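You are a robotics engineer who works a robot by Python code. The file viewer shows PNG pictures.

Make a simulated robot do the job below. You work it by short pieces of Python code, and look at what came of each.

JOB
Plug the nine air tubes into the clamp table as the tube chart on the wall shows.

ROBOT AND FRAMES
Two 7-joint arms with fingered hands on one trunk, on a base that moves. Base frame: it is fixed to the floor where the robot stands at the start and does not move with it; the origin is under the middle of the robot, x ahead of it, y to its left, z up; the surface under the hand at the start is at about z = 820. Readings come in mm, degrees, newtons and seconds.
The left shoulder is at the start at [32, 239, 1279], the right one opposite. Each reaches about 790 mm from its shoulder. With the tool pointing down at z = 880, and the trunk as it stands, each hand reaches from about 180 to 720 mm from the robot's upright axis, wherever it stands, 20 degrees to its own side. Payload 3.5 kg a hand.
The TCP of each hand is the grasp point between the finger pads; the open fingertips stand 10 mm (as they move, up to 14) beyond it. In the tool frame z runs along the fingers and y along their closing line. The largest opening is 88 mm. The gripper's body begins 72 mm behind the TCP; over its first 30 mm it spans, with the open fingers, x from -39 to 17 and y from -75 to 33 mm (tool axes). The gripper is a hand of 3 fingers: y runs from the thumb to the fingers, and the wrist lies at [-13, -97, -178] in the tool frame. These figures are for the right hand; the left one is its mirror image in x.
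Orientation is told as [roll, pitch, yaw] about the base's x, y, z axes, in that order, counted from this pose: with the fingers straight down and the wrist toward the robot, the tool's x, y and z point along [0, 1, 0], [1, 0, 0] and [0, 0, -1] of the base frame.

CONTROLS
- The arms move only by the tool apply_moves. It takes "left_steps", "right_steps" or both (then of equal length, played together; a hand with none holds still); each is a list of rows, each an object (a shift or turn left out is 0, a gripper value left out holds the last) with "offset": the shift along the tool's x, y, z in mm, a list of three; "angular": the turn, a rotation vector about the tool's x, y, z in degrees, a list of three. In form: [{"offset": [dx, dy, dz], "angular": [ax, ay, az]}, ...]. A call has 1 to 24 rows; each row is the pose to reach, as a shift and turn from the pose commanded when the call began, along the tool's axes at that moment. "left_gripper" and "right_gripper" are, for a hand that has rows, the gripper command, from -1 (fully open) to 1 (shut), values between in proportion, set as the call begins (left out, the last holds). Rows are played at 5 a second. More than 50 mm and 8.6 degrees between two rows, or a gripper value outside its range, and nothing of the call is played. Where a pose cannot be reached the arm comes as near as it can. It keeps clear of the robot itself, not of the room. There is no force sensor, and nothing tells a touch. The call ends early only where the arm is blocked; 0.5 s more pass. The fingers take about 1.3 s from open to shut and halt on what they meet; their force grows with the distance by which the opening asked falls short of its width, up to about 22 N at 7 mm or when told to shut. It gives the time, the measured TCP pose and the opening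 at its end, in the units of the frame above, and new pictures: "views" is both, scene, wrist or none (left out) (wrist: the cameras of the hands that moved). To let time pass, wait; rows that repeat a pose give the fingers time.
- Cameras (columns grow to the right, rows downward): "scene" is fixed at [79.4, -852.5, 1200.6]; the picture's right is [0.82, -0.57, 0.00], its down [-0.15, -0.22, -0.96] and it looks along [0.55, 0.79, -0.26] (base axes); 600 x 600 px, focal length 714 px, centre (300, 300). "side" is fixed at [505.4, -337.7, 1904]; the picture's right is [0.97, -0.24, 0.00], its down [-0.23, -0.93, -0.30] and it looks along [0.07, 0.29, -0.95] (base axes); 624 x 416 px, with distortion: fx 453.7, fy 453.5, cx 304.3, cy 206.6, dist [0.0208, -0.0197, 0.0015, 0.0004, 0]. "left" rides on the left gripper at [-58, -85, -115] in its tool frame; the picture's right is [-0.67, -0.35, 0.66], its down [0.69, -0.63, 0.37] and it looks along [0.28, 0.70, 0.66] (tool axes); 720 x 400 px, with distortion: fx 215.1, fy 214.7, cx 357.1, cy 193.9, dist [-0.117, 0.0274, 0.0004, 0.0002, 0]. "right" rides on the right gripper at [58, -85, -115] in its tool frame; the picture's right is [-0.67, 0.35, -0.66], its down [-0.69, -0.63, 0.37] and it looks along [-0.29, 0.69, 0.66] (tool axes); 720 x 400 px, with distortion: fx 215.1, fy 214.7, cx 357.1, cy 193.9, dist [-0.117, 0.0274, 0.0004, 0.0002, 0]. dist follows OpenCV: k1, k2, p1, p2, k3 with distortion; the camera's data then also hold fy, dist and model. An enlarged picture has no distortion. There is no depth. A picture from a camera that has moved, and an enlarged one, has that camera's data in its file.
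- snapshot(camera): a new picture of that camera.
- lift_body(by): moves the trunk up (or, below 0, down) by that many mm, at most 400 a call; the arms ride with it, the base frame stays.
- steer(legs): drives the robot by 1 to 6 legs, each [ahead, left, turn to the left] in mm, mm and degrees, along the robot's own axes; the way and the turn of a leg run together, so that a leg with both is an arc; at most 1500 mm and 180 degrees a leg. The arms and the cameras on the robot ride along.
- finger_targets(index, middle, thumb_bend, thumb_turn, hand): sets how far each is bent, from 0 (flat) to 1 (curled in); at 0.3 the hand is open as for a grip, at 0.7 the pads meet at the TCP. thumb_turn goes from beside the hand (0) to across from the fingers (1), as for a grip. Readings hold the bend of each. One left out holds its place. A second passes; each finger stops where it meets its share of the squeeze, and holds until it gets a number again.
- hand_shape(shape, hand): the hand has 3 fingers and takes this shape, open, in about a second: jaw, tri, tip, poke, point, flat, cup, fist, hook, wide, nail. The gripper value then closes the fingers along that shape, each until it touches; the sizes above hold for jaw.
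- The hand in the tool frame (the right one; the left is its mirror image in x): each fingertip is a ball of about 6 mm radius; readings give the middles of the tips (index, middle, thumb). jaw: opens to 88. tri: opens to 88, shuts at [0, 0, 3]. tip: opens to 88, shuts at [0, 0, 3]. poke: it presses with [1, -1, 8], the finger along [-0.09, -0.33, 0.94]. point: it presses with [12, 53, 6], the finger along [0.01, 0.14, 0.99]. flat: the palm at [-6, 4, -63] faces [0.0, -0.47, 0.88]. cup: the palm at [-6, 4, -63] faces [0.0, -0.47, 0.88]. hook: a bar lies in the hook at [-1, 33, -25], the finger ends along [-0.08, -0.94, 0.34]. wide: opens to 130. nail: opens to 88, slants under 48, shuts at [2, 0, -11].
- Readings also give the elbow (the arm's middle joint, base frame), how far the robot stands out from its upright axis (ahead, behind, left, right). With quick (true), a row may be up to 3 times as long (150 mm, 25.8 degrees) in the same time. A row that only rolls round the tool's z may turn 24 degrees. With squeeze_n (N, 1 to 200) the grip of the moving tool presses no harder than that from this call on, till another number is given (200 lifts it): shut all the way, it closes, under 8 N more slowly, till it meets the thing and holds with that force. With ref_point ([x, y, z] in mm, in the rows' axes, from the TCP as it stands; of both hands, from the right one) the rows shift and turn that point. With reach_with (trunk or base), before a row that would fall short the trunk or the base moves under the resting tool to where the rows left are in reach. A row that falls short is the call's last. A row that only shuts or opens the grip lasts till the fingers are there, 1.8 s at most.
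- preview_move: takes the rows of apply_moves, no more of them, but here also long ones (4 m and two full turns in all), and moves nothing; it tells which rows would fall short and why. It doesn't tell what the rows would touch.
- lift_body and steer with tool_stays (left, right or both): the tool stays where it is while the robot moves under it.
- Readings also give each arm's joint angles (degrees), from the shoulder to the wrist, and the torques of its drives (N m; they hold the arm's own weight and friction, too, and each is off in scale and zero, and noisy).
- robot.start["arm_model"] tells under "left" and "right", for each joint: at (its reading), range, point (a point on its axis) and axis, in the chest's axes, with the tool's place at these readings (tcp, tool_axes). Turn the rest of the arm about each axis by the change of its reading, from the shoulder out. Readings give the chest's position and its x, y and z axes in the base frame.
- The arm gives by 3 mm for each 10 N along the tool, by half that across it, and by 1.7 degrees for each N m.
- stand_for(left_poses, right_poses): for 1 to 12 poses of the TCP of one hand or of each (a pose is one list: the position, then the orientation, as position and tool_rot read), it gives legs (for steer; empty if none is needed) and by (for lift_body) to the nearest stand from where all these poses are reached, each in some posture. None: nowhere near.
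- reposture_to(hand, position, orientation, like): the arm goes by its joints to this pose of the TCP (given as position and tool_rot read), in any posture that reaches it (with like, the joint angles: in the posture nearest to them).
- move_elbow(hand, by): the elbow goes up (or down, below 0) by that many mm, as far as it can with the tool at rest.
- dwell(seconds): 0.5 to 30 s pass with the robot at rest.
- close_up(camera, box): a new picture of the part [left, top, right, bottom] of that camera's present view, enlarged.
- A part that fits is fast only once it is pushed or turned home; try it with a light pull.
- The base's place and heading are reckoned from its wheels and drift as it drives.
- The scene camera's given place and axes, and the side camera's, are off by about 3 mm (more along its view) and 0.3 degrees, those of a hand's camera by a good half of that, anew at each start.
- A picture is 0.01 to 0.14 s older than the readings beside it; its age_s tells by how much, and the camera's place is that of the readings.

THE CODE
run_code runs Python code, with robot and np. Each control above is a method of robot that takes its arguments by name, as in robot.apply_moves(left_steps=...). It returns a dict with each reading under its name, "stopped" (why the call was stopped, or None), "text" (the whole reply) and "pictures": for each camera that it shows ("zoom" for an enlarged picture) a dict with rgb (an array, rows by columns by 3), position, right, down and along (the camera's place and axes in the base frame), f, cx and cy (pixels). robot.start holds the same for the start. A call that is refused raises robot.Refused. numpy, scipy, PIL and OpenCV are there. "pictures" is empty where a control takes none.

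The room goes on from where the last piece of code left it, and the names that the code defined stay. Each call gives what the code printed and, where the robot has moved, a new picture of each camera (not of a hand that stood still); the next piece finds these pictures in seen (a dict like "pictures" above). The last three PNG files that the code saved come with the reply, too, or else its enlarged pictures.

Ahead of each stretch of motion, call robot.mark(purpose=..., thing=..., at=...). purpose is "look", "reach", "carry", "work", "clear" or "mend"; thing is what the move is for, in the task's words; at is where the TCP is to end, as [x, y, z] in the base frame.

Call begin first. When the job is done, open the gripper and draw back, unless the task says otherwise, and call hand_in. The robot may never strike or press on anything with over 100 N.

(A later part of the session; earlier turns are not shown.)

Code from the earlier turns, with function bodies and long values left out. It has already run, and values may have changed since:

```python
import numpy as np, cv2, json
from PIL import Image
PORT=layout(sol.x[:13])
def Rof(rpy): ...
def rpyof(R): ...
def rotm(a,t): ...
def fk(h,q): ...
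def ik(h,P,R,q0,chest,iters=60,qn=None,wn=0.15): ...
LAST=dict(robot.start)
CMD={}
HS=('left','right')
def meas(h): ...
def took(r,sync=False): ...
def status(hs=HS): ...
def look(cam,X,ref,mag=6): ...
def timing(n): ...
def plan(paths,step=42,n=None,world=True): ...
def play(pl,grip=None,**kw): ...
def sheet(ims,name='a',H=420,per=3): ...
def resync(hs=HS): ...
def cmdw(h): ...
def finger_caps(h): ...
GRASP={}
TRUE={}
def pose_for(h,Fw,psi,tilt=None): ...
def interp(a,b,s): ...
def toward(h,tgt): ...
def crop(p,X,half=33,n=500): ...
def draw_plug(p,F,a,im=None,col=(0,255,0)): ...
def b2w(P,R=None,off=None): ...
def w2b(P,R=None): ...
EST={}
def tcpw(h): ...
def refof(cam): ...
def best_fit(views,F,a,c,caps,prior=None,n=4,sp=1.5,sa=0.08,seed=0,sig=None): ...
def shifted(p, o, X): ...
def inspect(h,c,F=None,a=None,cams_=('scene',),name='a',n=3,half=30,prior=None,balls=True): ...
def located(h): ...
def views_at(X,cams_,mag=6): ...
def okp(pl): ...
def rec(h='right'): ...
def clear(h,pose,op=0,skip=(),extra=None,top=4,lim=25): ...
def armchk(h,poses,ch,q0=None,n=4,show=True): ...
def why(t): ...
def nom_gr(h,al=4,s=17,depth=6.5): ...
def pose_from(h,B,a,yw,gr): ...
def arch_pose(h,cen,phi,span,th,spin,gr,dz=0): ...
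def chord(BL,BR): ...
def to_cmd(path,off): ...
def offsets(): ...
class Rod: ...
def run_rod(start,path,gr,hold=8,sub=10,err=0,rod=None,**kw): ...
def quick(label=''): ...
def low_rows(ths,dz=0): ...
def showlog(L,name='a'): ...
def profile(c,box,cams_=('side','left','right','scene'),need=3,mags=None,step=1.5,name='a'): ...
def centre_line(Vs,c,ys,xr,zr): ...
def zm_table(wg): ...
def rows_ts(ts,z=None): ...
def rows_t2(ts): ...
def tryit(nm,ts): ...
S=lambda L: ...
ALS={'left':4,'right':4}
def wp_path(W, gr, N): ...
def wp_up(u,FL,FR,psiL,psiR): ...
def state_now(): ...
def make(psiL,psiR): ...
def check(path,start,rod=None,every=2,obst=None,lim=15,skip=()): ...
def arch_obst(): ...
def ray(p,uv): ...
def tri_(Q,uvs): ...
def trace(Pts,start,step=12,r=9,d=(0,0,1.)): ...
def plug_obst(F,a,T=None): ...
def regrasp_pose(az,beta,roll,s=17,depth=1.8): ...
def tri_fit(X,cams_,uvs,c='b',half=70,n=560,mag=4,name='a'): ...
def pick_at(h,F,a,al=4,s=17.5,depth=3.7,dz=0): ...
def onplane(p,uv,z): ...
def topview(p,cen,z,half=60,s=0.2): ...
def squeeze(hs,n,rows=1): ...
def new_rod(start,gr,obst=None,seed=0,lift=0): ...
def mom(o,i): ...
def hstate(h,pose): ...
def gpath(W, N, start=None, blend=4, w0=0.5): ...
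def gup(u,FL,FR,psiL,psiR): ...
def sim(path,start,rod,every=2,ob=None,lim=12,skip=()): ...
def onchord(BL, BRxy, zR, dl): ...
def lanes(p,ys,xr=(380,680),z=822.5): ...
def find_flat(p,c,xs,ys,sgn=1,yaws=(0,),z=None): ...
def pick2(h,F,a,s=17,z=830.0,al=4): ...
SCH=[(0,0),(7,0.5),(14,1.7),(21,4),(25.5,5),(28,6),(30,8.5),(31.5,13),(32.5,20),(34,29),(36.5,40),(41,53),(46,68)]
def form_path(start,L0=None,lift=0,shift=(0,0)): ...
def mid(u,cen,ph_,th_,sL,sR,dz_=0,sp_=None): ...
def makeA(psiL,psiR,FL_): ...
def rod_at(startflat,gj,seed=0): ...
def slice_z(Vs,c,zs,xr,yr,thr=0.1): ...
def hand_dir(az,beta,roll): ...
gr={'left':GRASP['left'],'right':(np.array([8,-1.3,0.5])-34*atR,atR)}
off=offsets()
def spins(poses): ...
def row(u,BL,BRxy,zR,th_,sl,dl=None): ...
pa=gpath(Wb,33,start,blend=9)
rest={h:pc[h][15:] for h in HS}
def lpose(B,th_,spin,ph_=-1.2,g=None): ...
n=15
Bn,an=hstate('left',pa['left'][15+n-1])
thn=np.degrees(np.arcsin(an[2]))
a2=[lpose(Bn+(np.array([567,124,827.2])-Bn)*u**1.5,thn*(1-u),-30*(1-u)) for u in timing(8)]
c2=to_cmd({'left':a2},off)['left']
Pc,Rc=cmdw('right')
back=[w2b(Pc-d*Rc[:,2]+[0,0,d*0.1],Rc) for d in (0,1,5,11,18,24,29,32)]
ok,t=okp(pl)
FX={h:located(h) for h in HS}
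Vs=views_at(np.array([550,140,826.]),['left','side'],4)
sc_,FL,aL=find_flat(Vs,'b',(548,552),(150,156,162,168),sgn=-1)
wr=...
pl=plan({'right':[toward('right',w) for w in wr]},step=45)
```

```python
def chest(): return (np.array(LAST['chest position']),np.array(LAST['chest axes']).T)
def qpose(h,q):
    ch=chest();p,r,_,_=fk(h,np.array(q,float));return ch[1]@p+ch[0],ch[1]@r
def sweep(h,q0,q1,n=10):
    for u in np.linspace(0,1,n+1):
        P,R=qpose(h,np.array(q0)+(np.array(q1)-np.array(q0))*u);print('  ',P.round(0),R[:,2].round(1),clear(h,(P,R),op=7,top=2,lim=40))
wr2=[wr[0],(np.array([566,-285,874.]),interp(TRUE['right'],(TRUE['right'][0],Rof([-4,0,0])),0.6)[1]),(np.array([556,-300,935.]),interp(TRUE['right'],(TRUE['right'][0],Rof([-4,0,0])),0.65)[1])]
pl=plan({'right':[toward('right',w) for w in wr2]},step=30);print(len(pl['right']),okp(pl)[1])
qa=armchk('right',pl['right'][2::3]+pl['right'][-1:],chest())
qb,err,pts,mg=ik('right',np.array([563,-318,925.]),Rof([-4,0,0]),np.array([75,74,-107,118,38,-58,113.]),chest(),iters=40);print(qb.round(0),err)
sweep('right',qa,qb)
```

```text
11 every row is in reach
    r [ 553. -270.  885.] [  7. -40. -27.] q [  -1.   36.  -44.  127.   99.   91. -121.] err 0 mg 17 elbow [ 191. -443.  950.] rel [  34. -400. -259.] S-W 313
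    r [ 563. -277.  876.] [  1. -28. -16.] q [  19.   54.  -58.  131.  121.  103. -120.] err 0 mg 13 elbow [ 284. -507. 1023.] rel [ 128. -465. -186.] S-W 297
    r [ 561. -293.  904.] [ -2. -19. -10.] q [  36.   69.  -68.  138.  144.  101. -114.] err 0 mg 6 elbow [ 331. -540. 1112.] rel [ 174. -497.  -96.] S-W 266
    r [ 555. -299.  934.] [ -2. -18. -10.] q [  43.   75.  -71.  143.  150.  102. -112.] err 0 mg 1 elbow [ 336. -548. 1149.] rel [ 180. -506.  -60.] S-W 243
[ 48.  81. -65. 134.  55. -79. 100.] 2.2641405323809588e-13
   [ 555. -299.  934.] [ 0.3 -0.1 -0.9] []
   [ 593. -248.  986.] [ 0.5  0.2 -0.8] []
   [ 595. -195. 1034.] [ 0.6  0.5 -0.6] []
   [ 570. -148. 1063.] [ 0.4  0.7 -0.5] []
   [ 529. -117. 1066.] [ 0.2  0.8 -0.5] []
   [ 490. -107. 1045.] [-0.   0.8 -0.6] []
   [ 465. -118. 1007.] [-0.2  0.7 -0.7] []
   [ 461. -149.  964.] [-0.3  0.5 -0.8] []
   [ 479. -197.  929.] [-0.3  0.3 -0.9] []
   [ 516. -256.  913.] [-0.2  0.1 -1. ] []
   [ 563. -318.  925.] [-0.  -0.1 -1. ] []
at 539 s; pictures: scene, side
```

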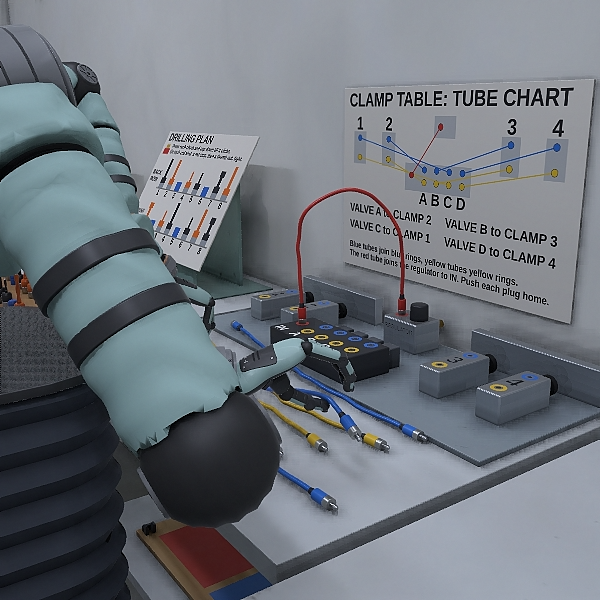

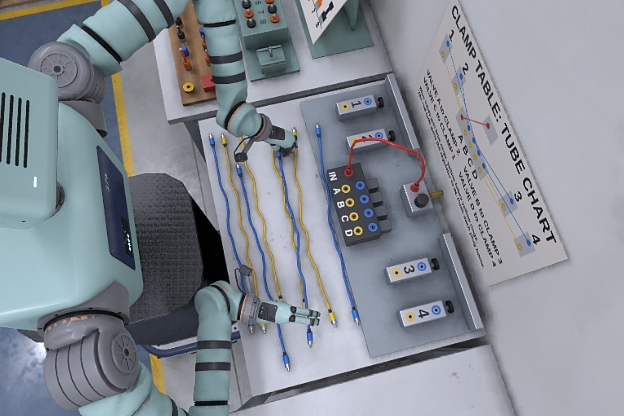

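```python
HvL=(np.array([558,146,857.]),Rof([4,0,-3]))
pl=plan({'right':[toward('right',w) for w in wr2[:2]],'left':[toward('left',(TRUE['left'][0]+[0,0,16],TRUE['left'][1])),toward('left',HvL)]},step=25);ok,t=okp(pl);print(len(pl['right']),t)
if ok:
    robot.mark(purpose='mend',thing='lay the blue tube in the lane and reach for its plugs',at=[float(v) for v in pl['right'][-1][0]])
    play({h:pl[h][:2] for h in HS});play({h:pl[h][2:] for h in HS},grip={'left':0.55,'right':0.3},squeeze_n=6);status()
```

```text
10 every row is in reach
t 542.3 stopped None base [159.8, -41.2, -0.0] chest [157.0, -42.6, 1209.2]
  left [556.9, 146.4, 856.3] [3.7, 0.1, -3.0] open 19.8 q [89.9, 55.2, -122.9, 128.1, 40.2, -75.6, 140.9] elbow [467.5, 355.3, 1238.4] cmd [557.31 145.31 856.06] [ 4.18  0.13 -3.  ]
  right [565.2, -285.1, 875.7] [-1.2, -21.0, -11.7] open 30.7 q [35.1, 64.2, -71.4, 133.0, 136.8, 102.2, -112.2] elbow [335.2, -528.4, 1087.3] cmd [ 565.32 -284.05  873.32] [ -1.13 -20.92 -11.44]
at 542 s; pictures: scene, right, left, side
```

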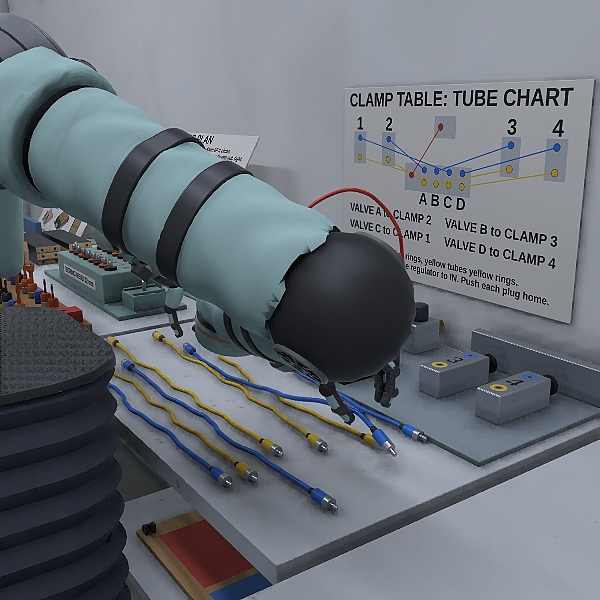

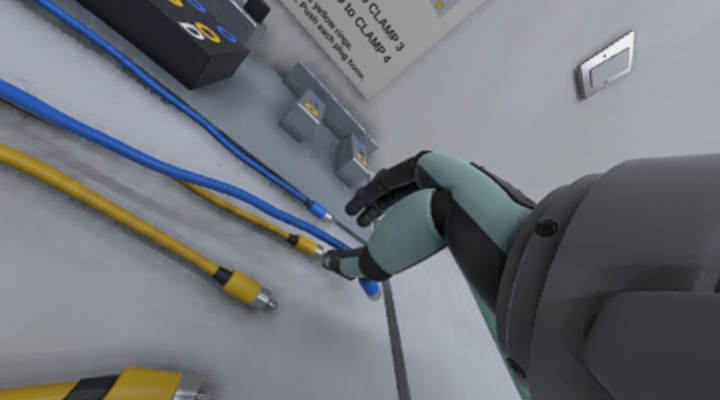

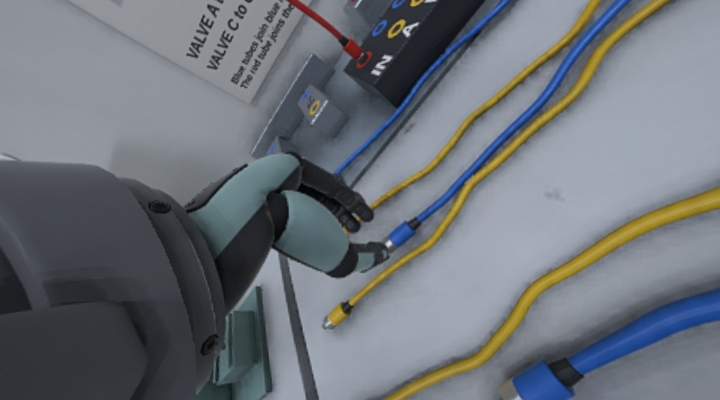

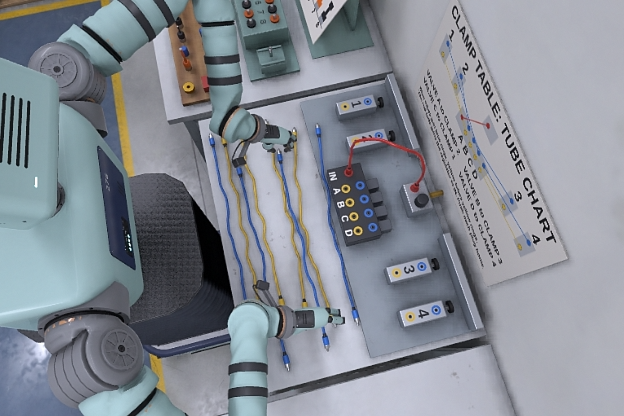

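```python
TRUE['right']=tcpw('right');P,R=TRUE['right'];R2=interp((P,R),(P,Rof([-4,0,0])),0.6)[1]
seq=[interp((P,R),(np.array([584,-286,858.]),R2),u) for u in timing(5)]
pl={'right':[w2b(*toward('right',w)) for w in seq]};ok,t=okp(pl);print(t,clear('right',seq[-1],op=22))
if ok: play(pl,grip={'right':-0.35});status(['right'])
```

```text
every row is in reach [(22.5, 'thumb', 'table')]
t 543.7 stopped None base [159.8, -41.2, -0.0] chest [157.1, -42.6, 1209.2]
  right [582.0, -285.2, 857.6] [-3.2, -8.3, -4.2] open 58.7 q [40.3, 66.3, -68.7, 126.9, 163.6, 85.9, -116.5] elbow [348.6, -530.0, 1110.2] cmd [ 583.72 -284.36  856.12] [-3.29 -8.37 -4.16]
at 544 s; pictures: scene, right, side
```

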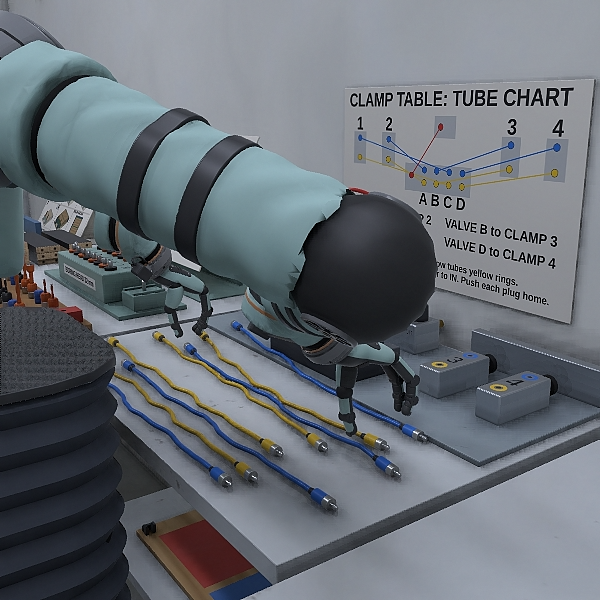

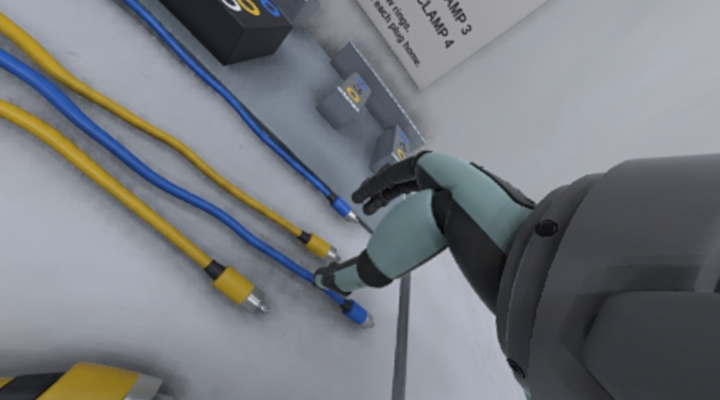

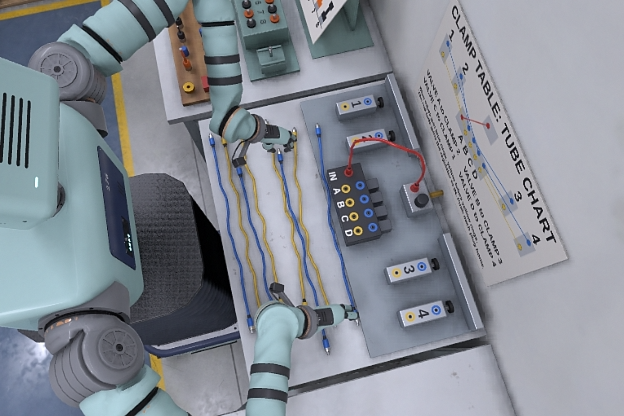

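```python
p=look('scene',np.array([560,-338,826.]),refof('scene'),6)[1]
sc_,FR,aR=find_flat([p],'b',(555,560,565),(-360,-354,-348,-342));print(sc_,FR,aR)
P,R=tcpw('right');up=(np.array([590,-305,905.]),Rof([-3,-18,-8]))
pl=plan({'right':[up]},step=30);ok,t=okp(pl);print(t)
qa=armchk('right',pl['right'][-1:],chest());Hv=w2b(np.array([FR[0]+10,FR[1]+17,900.]),Rof([-4,0,0]))
qb,err,pts,mg=ik('right',*Hv,np.array([75,74,-107,118,38,-58,113.]),chest(),iters=40,qn=np.array([75,74,-107,118,38,-58,113.]));print(qb.round(0),err);sweep('right',qa,qb,8)
if ok:
    robot.mark(purpose='mend',thing='reach for the right plug of the blue tube',at=[float(v) for v in Hv[0]])
    play(pl,grip={'right':0.5})
    try:
        r=took(robot.reposture_to(hand='right',position=[float(v) for v in Hv[0]],orientation=[-4.,0.,0.],like=[float(v) for v in qb]));resync(['right']);status(['right'])
    except robot.Refused as e: print('refused',e)
```

```text
23.957042986841454 [ 551.71 -351.62  825.9 ] [0.1 1.  0. ]
every row is in reach
    r [ 590. -304.  906.] [ -3. -18.  -8.] q [  45.   72.  -73.  133.  153.   92. -110.] err 0 mg 11 elbow [ 348. -541. 1141.] rel [ 191. -498.  -68.] S-W 288
[ 67.  84. -93. 132.  43. -67. 108.] 3.6045571599122953e-13
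   [ 590. -304.  905.] [ 0.3 -0.1 -0.9] []
   [ 624. -242.  963.] [ 0.5  0.3 -0.8] []
   [ 608. -179. 1007.] [ 0.5  0.6 -0.6] []
   [ 560. -135. 1017.] [ 0.2  0.8 -0.6] []
   [ 507. -124.  993.] [-0.1  0.7 -0.7] []
   [ 474. -148.  950.] [-0.3  0.6 -0.8] []
   [ 474. -200.  907.] [-0.3  0.3 -0.9] []
   [ 506. -266.  885.] [-0.2  0.1 -1. ] []
   [ 561. -334.  900.] [ 0.  -0.1 -1. ] []
t 548.1 stopped None base [159.8, -41.2, -0.0] chest [157.3, -42.6, 1206.1]
  right [561.4, -335.4, 900.3] [-3.8, 0.1, -0.1] open 22.6 q [64.1, 84.9, -89.7, 132.9, 44.5, -67.7, 107.0] elbow [343.2, -553.1, 1225.4] cmd [ 561.4 -335.4  900.3] [-3.8  0.1 -0.1]
at 548 s; pictures: scene, right, side, 3394_zoom.png
```

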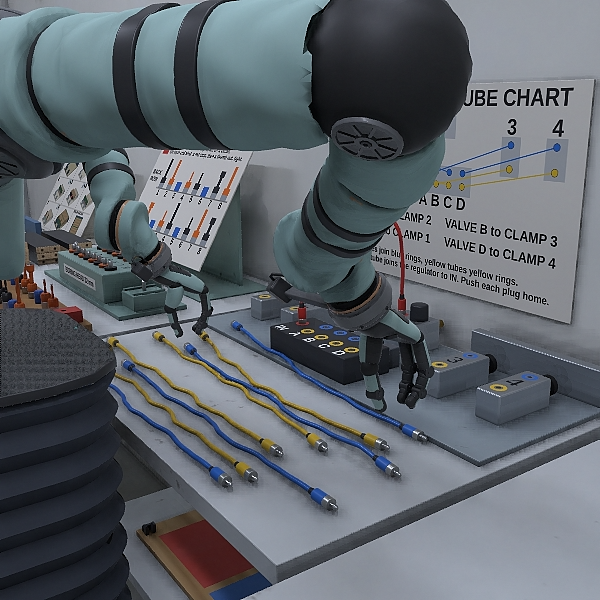

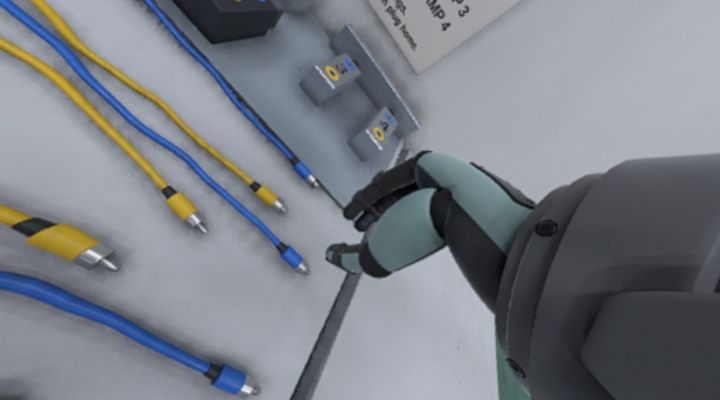

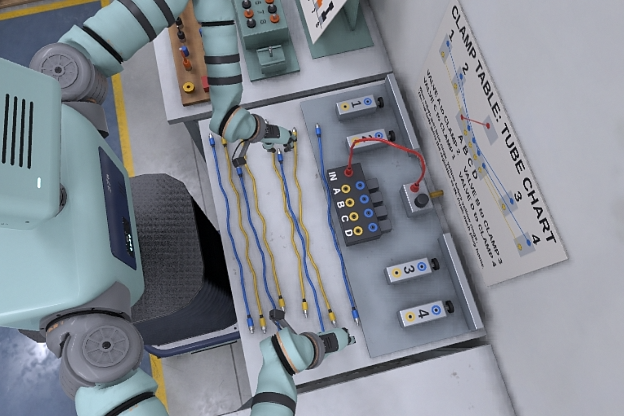

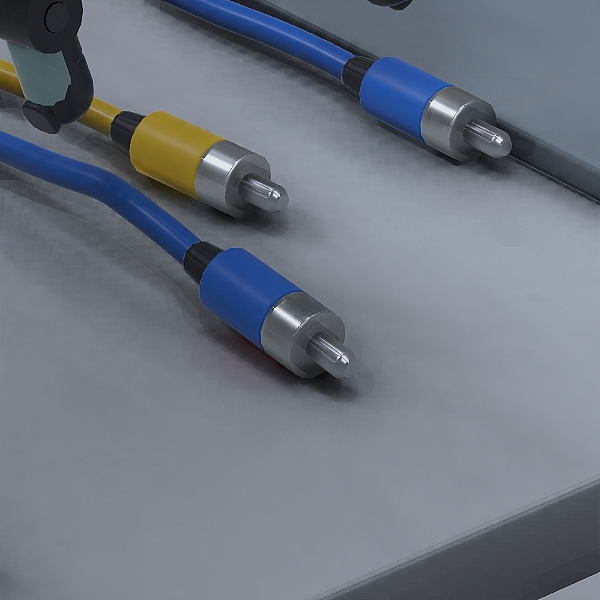

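```python
def ngr(h,al=4.5,s=17.5,depth=4.8): return nom_gr(h,al,s,depth)
gr={h:ngr(h) for h in HS};GRASP.update(gr);ALS.update({h:4.5 for h in HS})
def form_rows(cen,ph_,K,sR_=0,zadd=0,u0=0,u1=1):
    W=[]
    for i,(t,dl) in enumerate(SCH):
        z=max(826+0.35*t+1.5,824.8+43*np.sin(np.radians(t)));z=max(z,826+zadd)
        W.append(mid(u0+(u1-u0)*i/(len(SCH)-1),[cen[0],cen[1],z],ph_,t,K+sR_,sR_,0,436-dl))
    return W
def poses_of(w):
    c_,ph_,sp_=chord(np.array(w[1:4]),np.array(w[4:7]));return {h:arch_pose(h,c_,ph_,sp_,w[7+i],w[9+i],gr[h],w[3]-w[6]) for i,h in enumerate(HS)}
def pre(seqs): return {h:why(okp({h:[w2b(*p) for p in ps]})[1]) for h,ps in seqs.items()}
cen=(558,-100)
for psiL,psiR in ((35,42),(35,50),(35,58),(35,66)):
    K=psiL-psiR+71
    for sR_ in (0,-15):
        Wf=form_rows(cen,0,K,sR_,50)[::3];flat=poses_of(mid(0,[*cen,826],0,0,0,0,0,436))
        Wc=[mid(0,[590,-70,930],-4,62,K+5,5),mid(0,[660,5,965],-15,82,K+14,14),gup(0,[790,140,935],[712,-25,935],psiL+6,psiR-3),gup(0,PORT['2b']+[0,0,17],PORT['Ab']+[0,0,17],psiL,psiR),gup(0,PORT['2b']+[0,0,-9],PORT['Ab']+[0,0,-9],psiL,psiR)]
        S=[flat]+[poses_of(w) for w in Wf+Wc];print(psiL,psiR,'K',K,'sR',sR_,pre({h:[s_[h] for s_ in S] for h in HS}),clear('left',S[1]['left'],top=1,lim=40),clear('left',S[4]['left'],top=1,lim=40),clear('right',pose_for('right',PORT['Ab'],psiR),top=2))
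```

```text
35 42 K 64 sR 0 {'left': 'ok', 'right': 'r11 body 17.0'} [(4.8, 'wrist', 'table')] [(-2.2, 'wrist', 'table')] [(-3.7, 'palm', 'valve'), (0.6, 'middle', 'valve')]
35 42 K 64 sR -15 {'left': 'ok', 'right': 'ok'} [] [(34.8, 'thumb', 'table')] [(-3.7, 'palm', 'valve'), (0.6, 'middle', 'valve')]
35 50 K 56 sR 0 {'left': 'ok', 'right': 'r10 body 15.0'} [(31.6, 'camera', 'table')] [(20.5, 'wrist', 'table')] [(-3.0, 'palm', 'valve'), (0.6, 'middle', 'valve')]
35 50 K 56 sR -15 {'left': 'ok', 'right': 'ok'} [] [(35.5, 'thumb', 'table')] [(-3.0, 'palm', 'valve'), (0.6, 'middle', 'valve')]
35 58 K 48 sR 0 {'left': 'ok', 'right': 'r10 body 43.0'} [] [(34.8, 'thumb', 'table')] [(-2.3, 'palm', 'valve'), (0.6, 'middle', 'valve')]
35 58 K 48 sR -15 {'left': 'ok', 'right': 'ok'} [] [(36.4, 'thumb', 'table')] [(-2.3, 'palm', 'valve'), (0.6, 'middle', 'valve')]
35 66 K 40 sR 0 {'left': 'ok', 'right': 'r9 body 9.0'} [] [(35.6, 'thumb', 'table')] [(-1.6, 'palm', 'valve'), (0.6, 'middle', 'valve')]
35 66 K 40 sR -15 {'left': 'ok', 'right': 'ok'} [] [(37.5, 'thumb', 'table')] [(-1.6, 'palm', 'valve'), (0.6, 'middle', 'valve')]
at 548 s; pictures: scene, side
```

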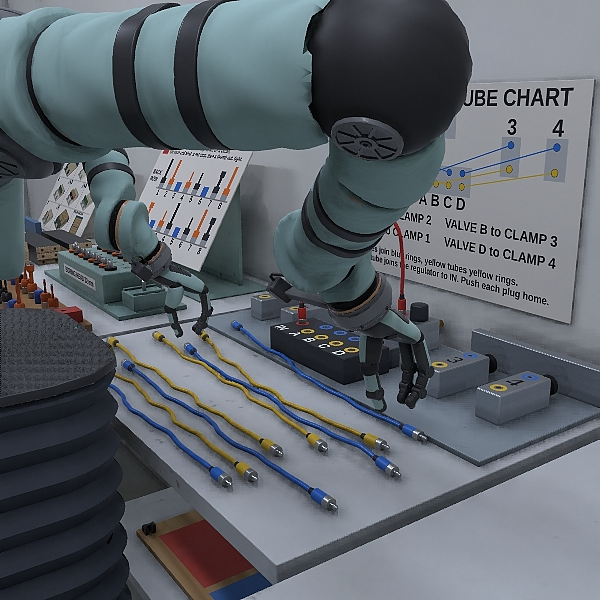

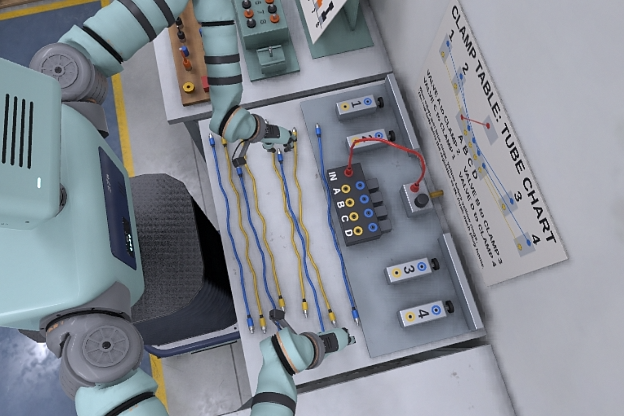

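```python
FX={h:located(h) for h in HS};print([(FX[h][1],TRUE[h][0]) for h in HS])
Vs=views_at(np.array([553,130,826.]),['left','scene'],5)
sc_,FL,aL=find_flat(Vs[:1],'b',(552,556),(143,148,153),sgn=-1);print(sc_,FL,aL);print(find_flat(Vs[1:],'b',(FL[0],),(FL[1],),sgn=-1))
lanes(Vs[0],range(160,100,-8),(525,620))
Image.fromarray(np.hstack([draw_plug(crop(v,FL+15*aL,40,500),FL,aL) for v in Vs])).save('a.png');print(LAST['left_fingertips'])
```

```text
[(6, array([558.27, 145.88, 856.56])), (4, array([ 561.54, -334.36,  899.48]))]
33.92462261047491 [557.86 151.03 825.9 ] [-0.12 -0.99 -0.  ]
(np.float64(19.753146181313856), array([558.22, 150.42, 825.9 ]), array([-0.13, -0.99, -0.  ]))
160 542y
152 541y
144 539y 559b 600y
136 538y 558b 599y
128 536y 557b 597y
120 536y 597y
112 537y 555b 604y
104 538y 554b 612y
[[-5.2, 15.1, 3.1], [10.2, 16.2, 2.8], [0.1, -16.3, 1.5]]
at 548 s; pictures: a.png
```

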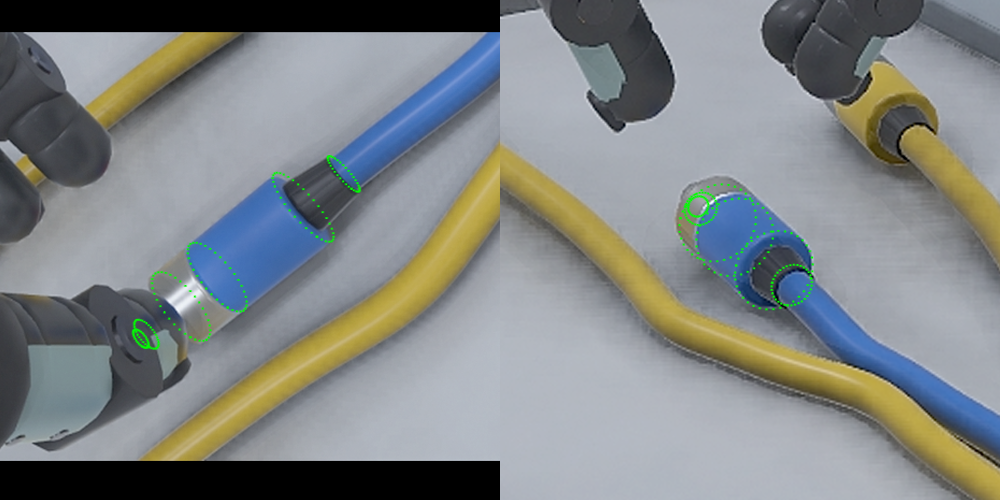

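```python
M=FL+17.5*aL;y_=M[1]-0.8
seq=[(np.array([x,y_,z]),Rof([4,0,yw])) for x,z,yw in ((558.6,847,-4),(558.6,837.5,-5),(561,834.5,-5),(563,831.5,-5),(563.2,829.8,-5))]
robot.mark(purpose='reach',thing='left plug of the blue tube',at=[float(v) for v in w2b(*seq[-1])[0]])
play({'left':[w2b(*toward('left',w)) for w in seq]});rec('left');print(LAST['left_fingertips'])
def relfit(h,c,F,a,cams_=('scene',),name='a'):
    FX[h]=located(h);Vs=views_at(F+17*a,[h,*cams_],6);sc_,F,a,nn,inf=best_fit(Vs,F,a,c,finger_caps(h),n=3,sig=[0.6]+[0.2]*len(cams_));P,R=TRUE[h]
    P=P+shifted(Vs[0],inf['off'][0],F+17*a)['position']-Vs[0]['position'];TRUE[h]=(P,R);d=R.T@(F+17.5*a-P);print(' ',h,'score %.0f/%d'%(sc_,nn),'s17.5 in tool',d.round(1),'a',R.T@a,'tcp',P)
    if name: sheet([draw_plug(crop(v,F+15*a,35,480),F,a) for v in Vs],name,H=480)
    return F,a,d
FL,aL,d=relfit('left','b',FL+[3,0,0],aL)
```

```text
t 549.4 err [-1.2  0.5  0.8] rot [4.4, 0.3, -4.5] tq [10.74, 3.98, 4.03, 0.61, -0.33, -0.37, 0.07] open 20.2
[[-5.2, 15.1, 3.1], [10.2, 16.2, 2.8], [0.1, -16.3, 1.5]]
  left score 61/70 s17.5 in tool [-0.5 -3.2  4.2] a [-1.   -0.07  0.01] tcp [563.25 133.16 830.41]
at 550 s; pictures: scene, left, side, a.png
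```

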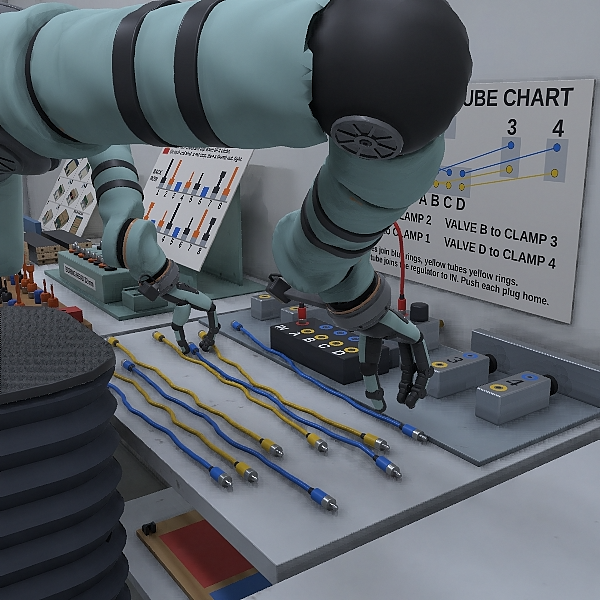

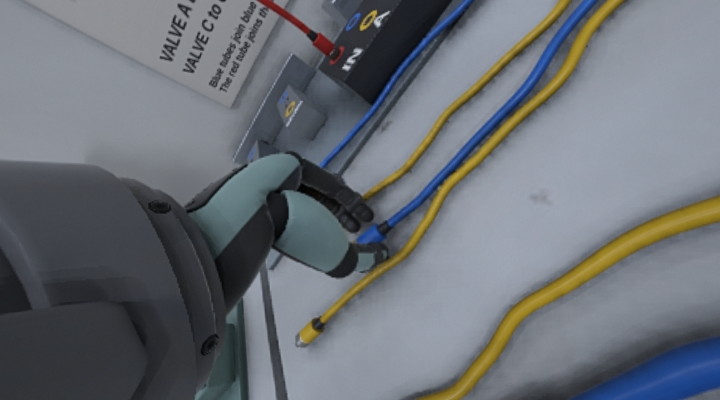

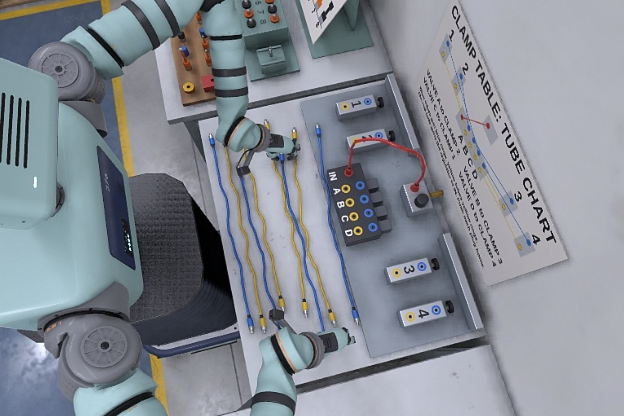

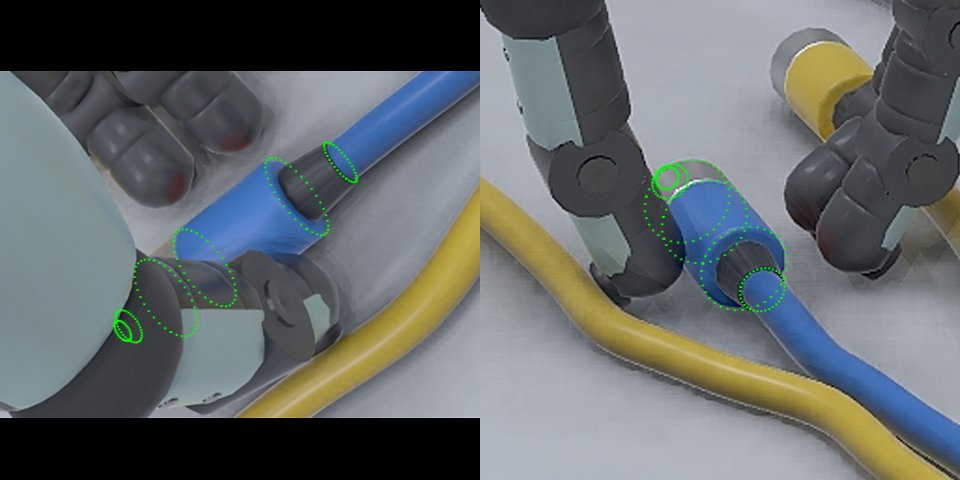

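```python
P,R=TRUE['left'];print(FL,aL)
TG=(P+[0,0.4,0.0],Rof([9,0,-7]));play({'left':[w2b(*toward('left',TG))]*2});squeeze(['left'],6);squeeze(['left'],16,2)
FL,aL=inspect('left','b',FL+[3,0,0],aL,name='a',n=2)
```

```text
[562.7  150.46 827.7 ] [-0.15 -0.98 -0.09]
 squeeze 6 left open 8.6 tips [[-4.8, 10.2, 5.4], [9.1, 11.7, 3.4], [0.1, -13.5, 3.2]] pos [563.2, 131.4, 831.5] [('left_bend', [0.64, 0.65, 0.64, 1.0])] time_s: 551.3
 squeeze 16 left open 7.3 tips [[-6.0, 9.3, 2.7], [8.1, 10.3, 2.4], [-0.3, -9.9, 2.3]] pos [561.1, 132.1, 831.5] [('left_bend', [0.68, 0.67, 0.66, 1.0])] time_s: 552.2
  pnp left 0 d [0. 0. 0. 0. 0. 0.] rms None
  left score 31/61 {'left': 27, 'scene': 34} off [ 0.73  0.46  0.03 -0.08] sd [0.41 0.68 0.36 0.23 0.18]
    F [565.55 150.   825.66] a [-0.17 -0.99  0.01] | s at TCP 17.0 yz [-0.76  4.54] alpha 5.2 side -5.1
at 552 s; pictures: scene, left, side, a.png
```

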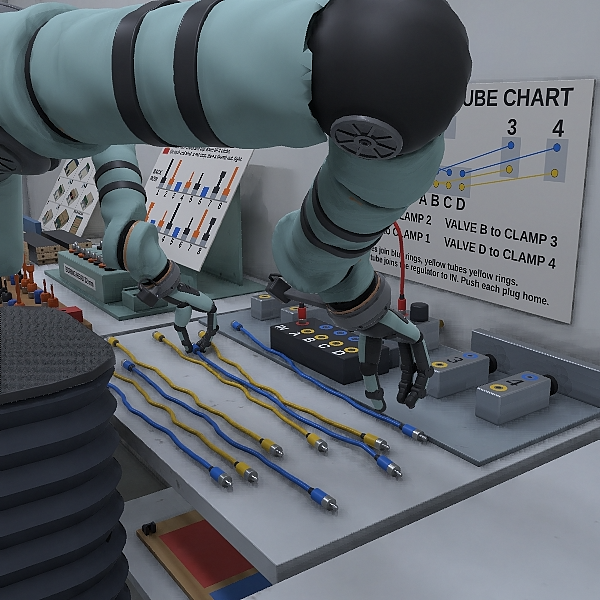

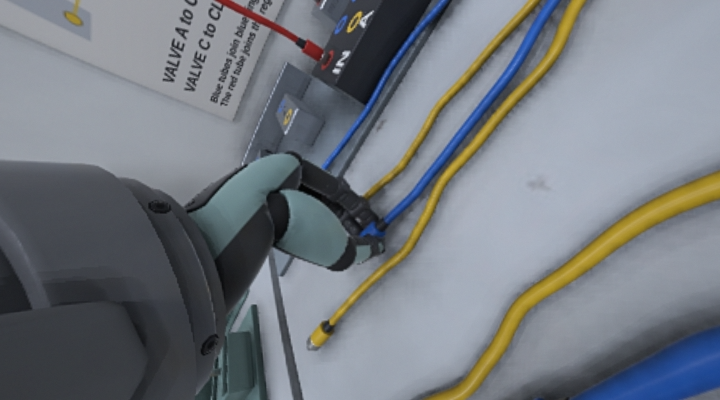

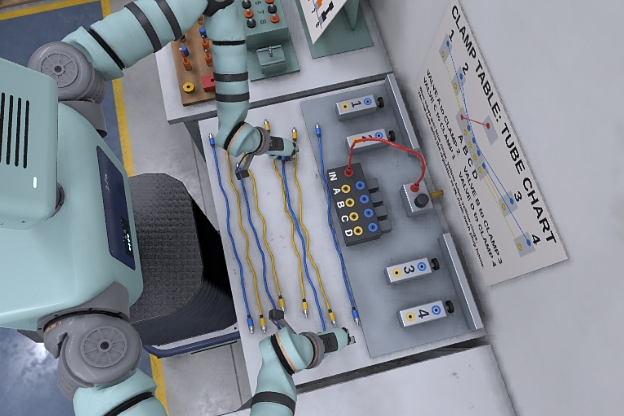

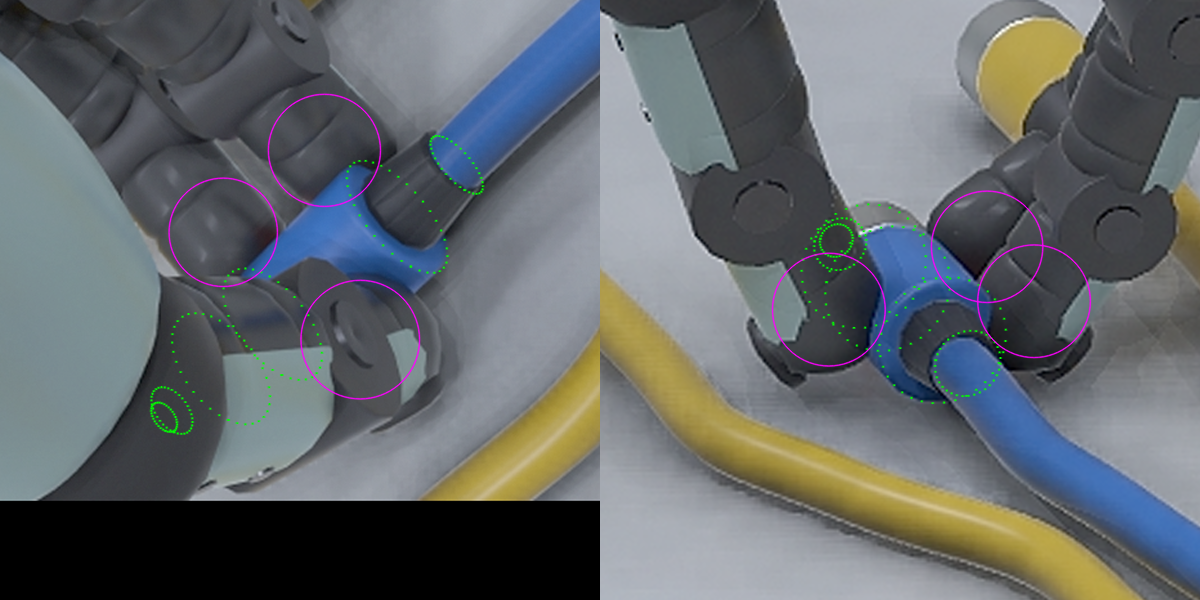

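```python
took(robot.dwell(seconds=0.5));status();print(rpyof(TRUE['left'][1]),LAST['left_fingertips'])
FL,aL=inspect('left','b',FL,aL,cams_=('scene','side'),name='a',n=4)
```

```text
t 552.8 stopped None base [159.8, -41.2, -0.0] chest [156.4, -43.7, 1209.2]
  left [561.0, 131.9, 831.4] [9.1, -0.3, -6.8] open 7.1 q [87.6, 47.8, -123.2, 122.7, 41.6, -79.3, 139.4] elbow [486.9, 329.8, 1216.3] cmd [562.25 132.69 829.3 ] [ 9.15 -0.23 -7.16]
  right [561.0, -335.3, 900.3] [-3.8, 0.0, -0.1] open 22.6 q [63.6, 84.3, -89.8, 132.4, 43.9, -67.6, 107.1] elbow [342.2, -553.7, 1223.2] cmd [ 561.4 -335.4  900.3] [-3.8  0.1 -0.1]
[ 4.4   0.26 -4.61] [[-6.2, 7.7, 2.9], [8.1, 10.3, 2.4], [-0.1, -10.9, 1.6]]
  pnp left 4 d [ 0.89  1.22 -0.02  0.01  0.    0.04] rms 0.3
  left score 62/77 {'left': 28, 'scene': 30, 'side': 19} off [ 0.    0.14  0.06 -0.06  0.06  0.1 ] sd [0.18 0.2  0.23 0.13 0.14]
    F [566.59 150.36 825.52] a [-0.22 -0.98  0.  ] | s at TCP 16.6 yz [-0.67  5.47] alpha 9.4 side -5.6
at 553 s; pictures: scene, side, a.png
```

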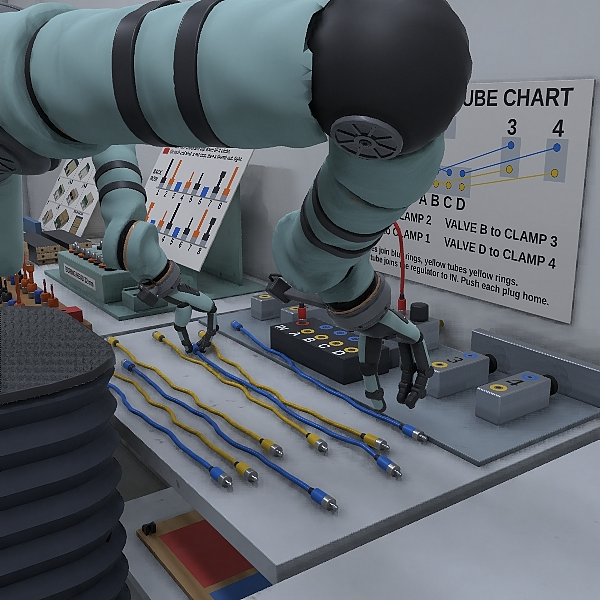

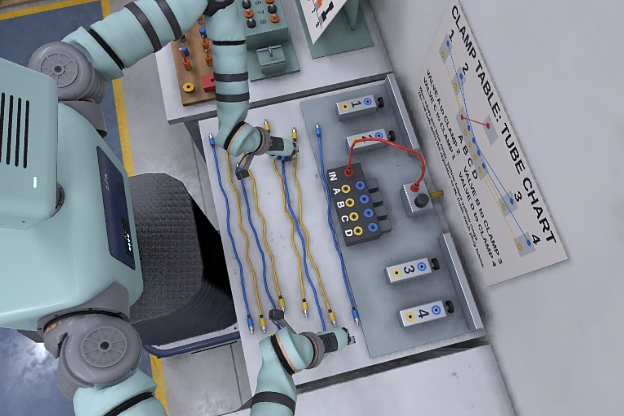

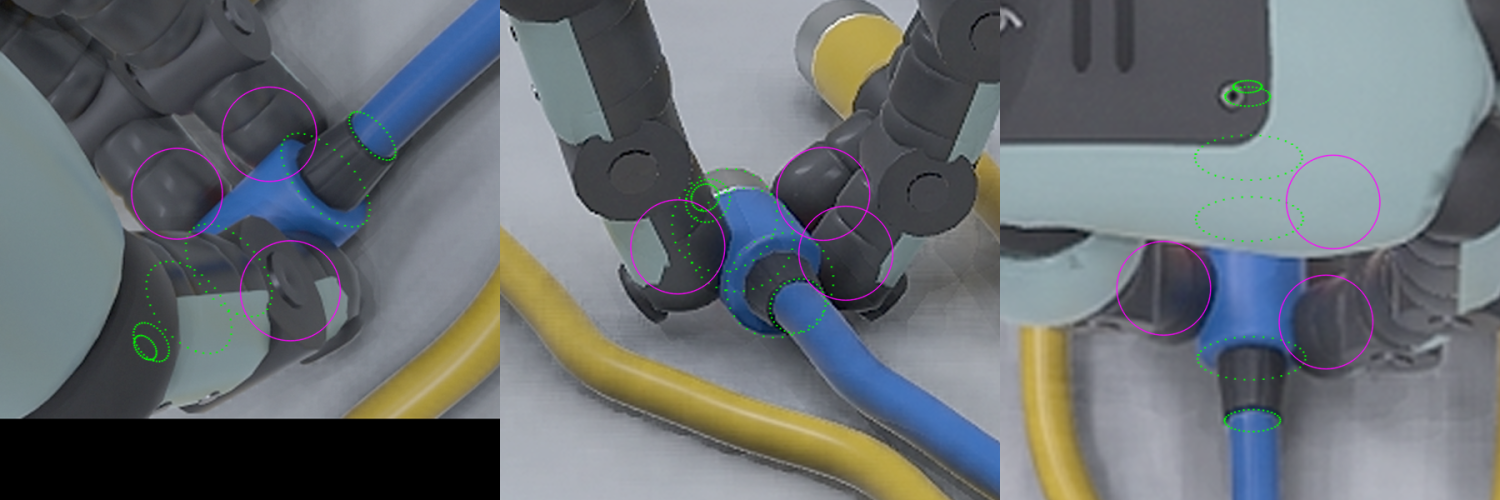

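```python
P,R=TRUE['left'];M=FL+17.5*aL;Pc,Rc=cmdw('left');print(P,Pc,M)
robot.mark(purpose='mend',thing='better grip on the left plug of the blue tube',at=[float(v) for v in CMD['left'][0]])
R2=Rof([3.5,0,-9]);tg=w2b(np.array([Pc[0]+0.3,Pc[1]+(M[1]-P[1])-0.3,Pc[2]]),R2@R.T@Rc)
play({'left':[tg]*3},grip={'left':0.6},squeeze_n=6);rec('left');print(LAST['left_fingertips'])
squeeze(['left'],6);squeeze(['left'],16,2)
FL,aL=inspect('left','b',FL,aL,cams_=('scene','side'),name='a',n=3)
```

```text
[563.53 133.22 831.  ] [563.47 132.14 828.8 ] [562.8  133.27 825.6 ]
   t 553.9 err [ 0.3 -1.2  1.8] rot [3.4, -0.1, -9.3] tq [10.65, 3.98, 3.93, 0.31, -0.31, -0.19, 0.07] open 16.1
[[-6.1, 12.8, 2.9], [9.5, 13.8, 3.0], [-0.3, -15.6, 3.3]]
 squeeze 6 left open 7.1 tips [[-4.4, 10.1, 2.3], [9.0, 8.7, 4.5], [0.3, -13.5, 2.5]] pos [562.7, 131.2, 831.6] [('left_bend', [0.66, 0.67, 0.66, 1.0])] time_s: 554.7
 squeeze 16 left open 8.3 tips [[-4.8, 9.0, 3.3], [8.5, 8.7, 3.7], [-0.5, -10.5, 2.1]] pos [563.0, 131.3, 830.9] [('left_bend', [0.68, 0.67, 0.66, 1.0])] time_s: 555.4
  pnp left 0 d [0. 0. 0. 0. 0. 0.] rms None
  left score 57/87 {'left': 27, 'scene': 32, 'side': 28} off [ 0.86 -0.47 -0.07 -0.02  0.09 -0.1 ] sd [0.18 0.25 0.26 0.12 0.14]
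    F [565.32 149.57 827.53] a [-0.15 -0.99 -0.06] | s at TCP 16.4 yz [0.19 5.02] alpha 5.4 side -1.7
at 555 s; pictures: scene, left, side, a.png
```

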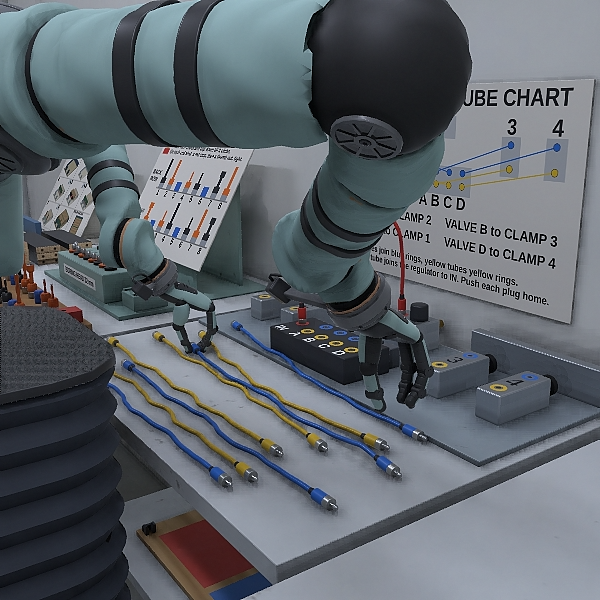

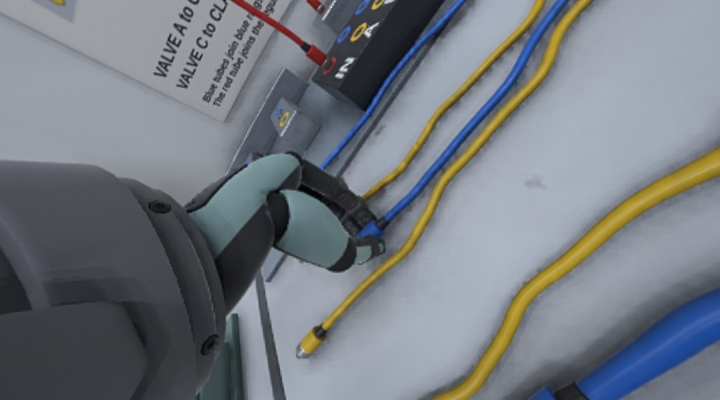

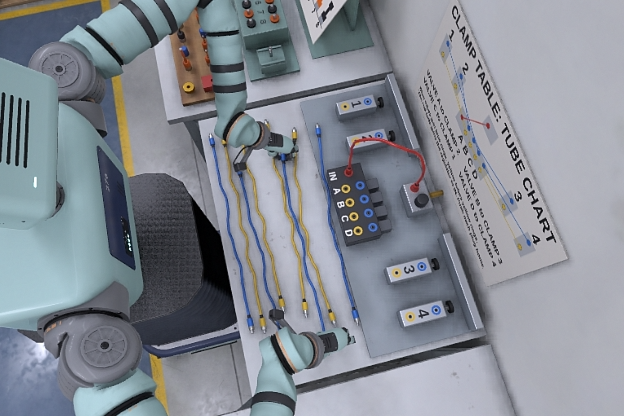

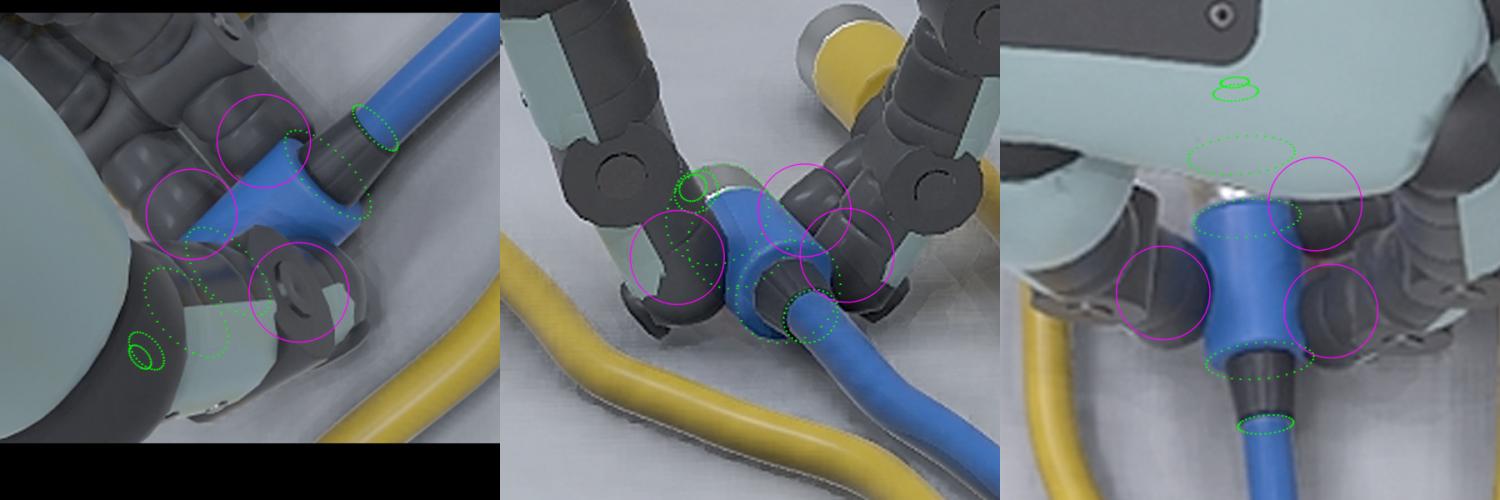

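```python
print(rpyof(TRUE['left'][1]),rpyof(tcpw('left')[1]))
```

```text
[ 9.14 -0.25 -6.92] [ 3.4  -0.09 -9.4 ]
at 555 s; pictures: none, as the robot has not moved
```

```python
def took(r,sync=False):
    LAST.update({k:v for k,v in r.items() if k!='pictures'});EST.clear()
    if sync:
        for h in HS: CMD[h]=meas(h)
    return r
EST.clear()
FL,aL=inspect('left','b',FL,aL,cams_=('scene','side'),name='a',n=3)
```

```text
  pnp left 3 d [-0.67  1.92 -0.53  0.03 -0.01  0.01] rms 0.36
  left score 75/93 {'left': 28, 'scene': 34, 'side': 31} off [ 0.22 -0.21 -0.04 -0.    0.03 -0.02] sd [0.18 0.25 0.26 0.12 0.13]
    F [565.13 149.76 827.34] a [-0.14 -0.99 -0.06] | s at TCP 16.7 yz [-0.76  3.57] alpha 0.1 side 1.3
at 555 s; pictures: a.png
```

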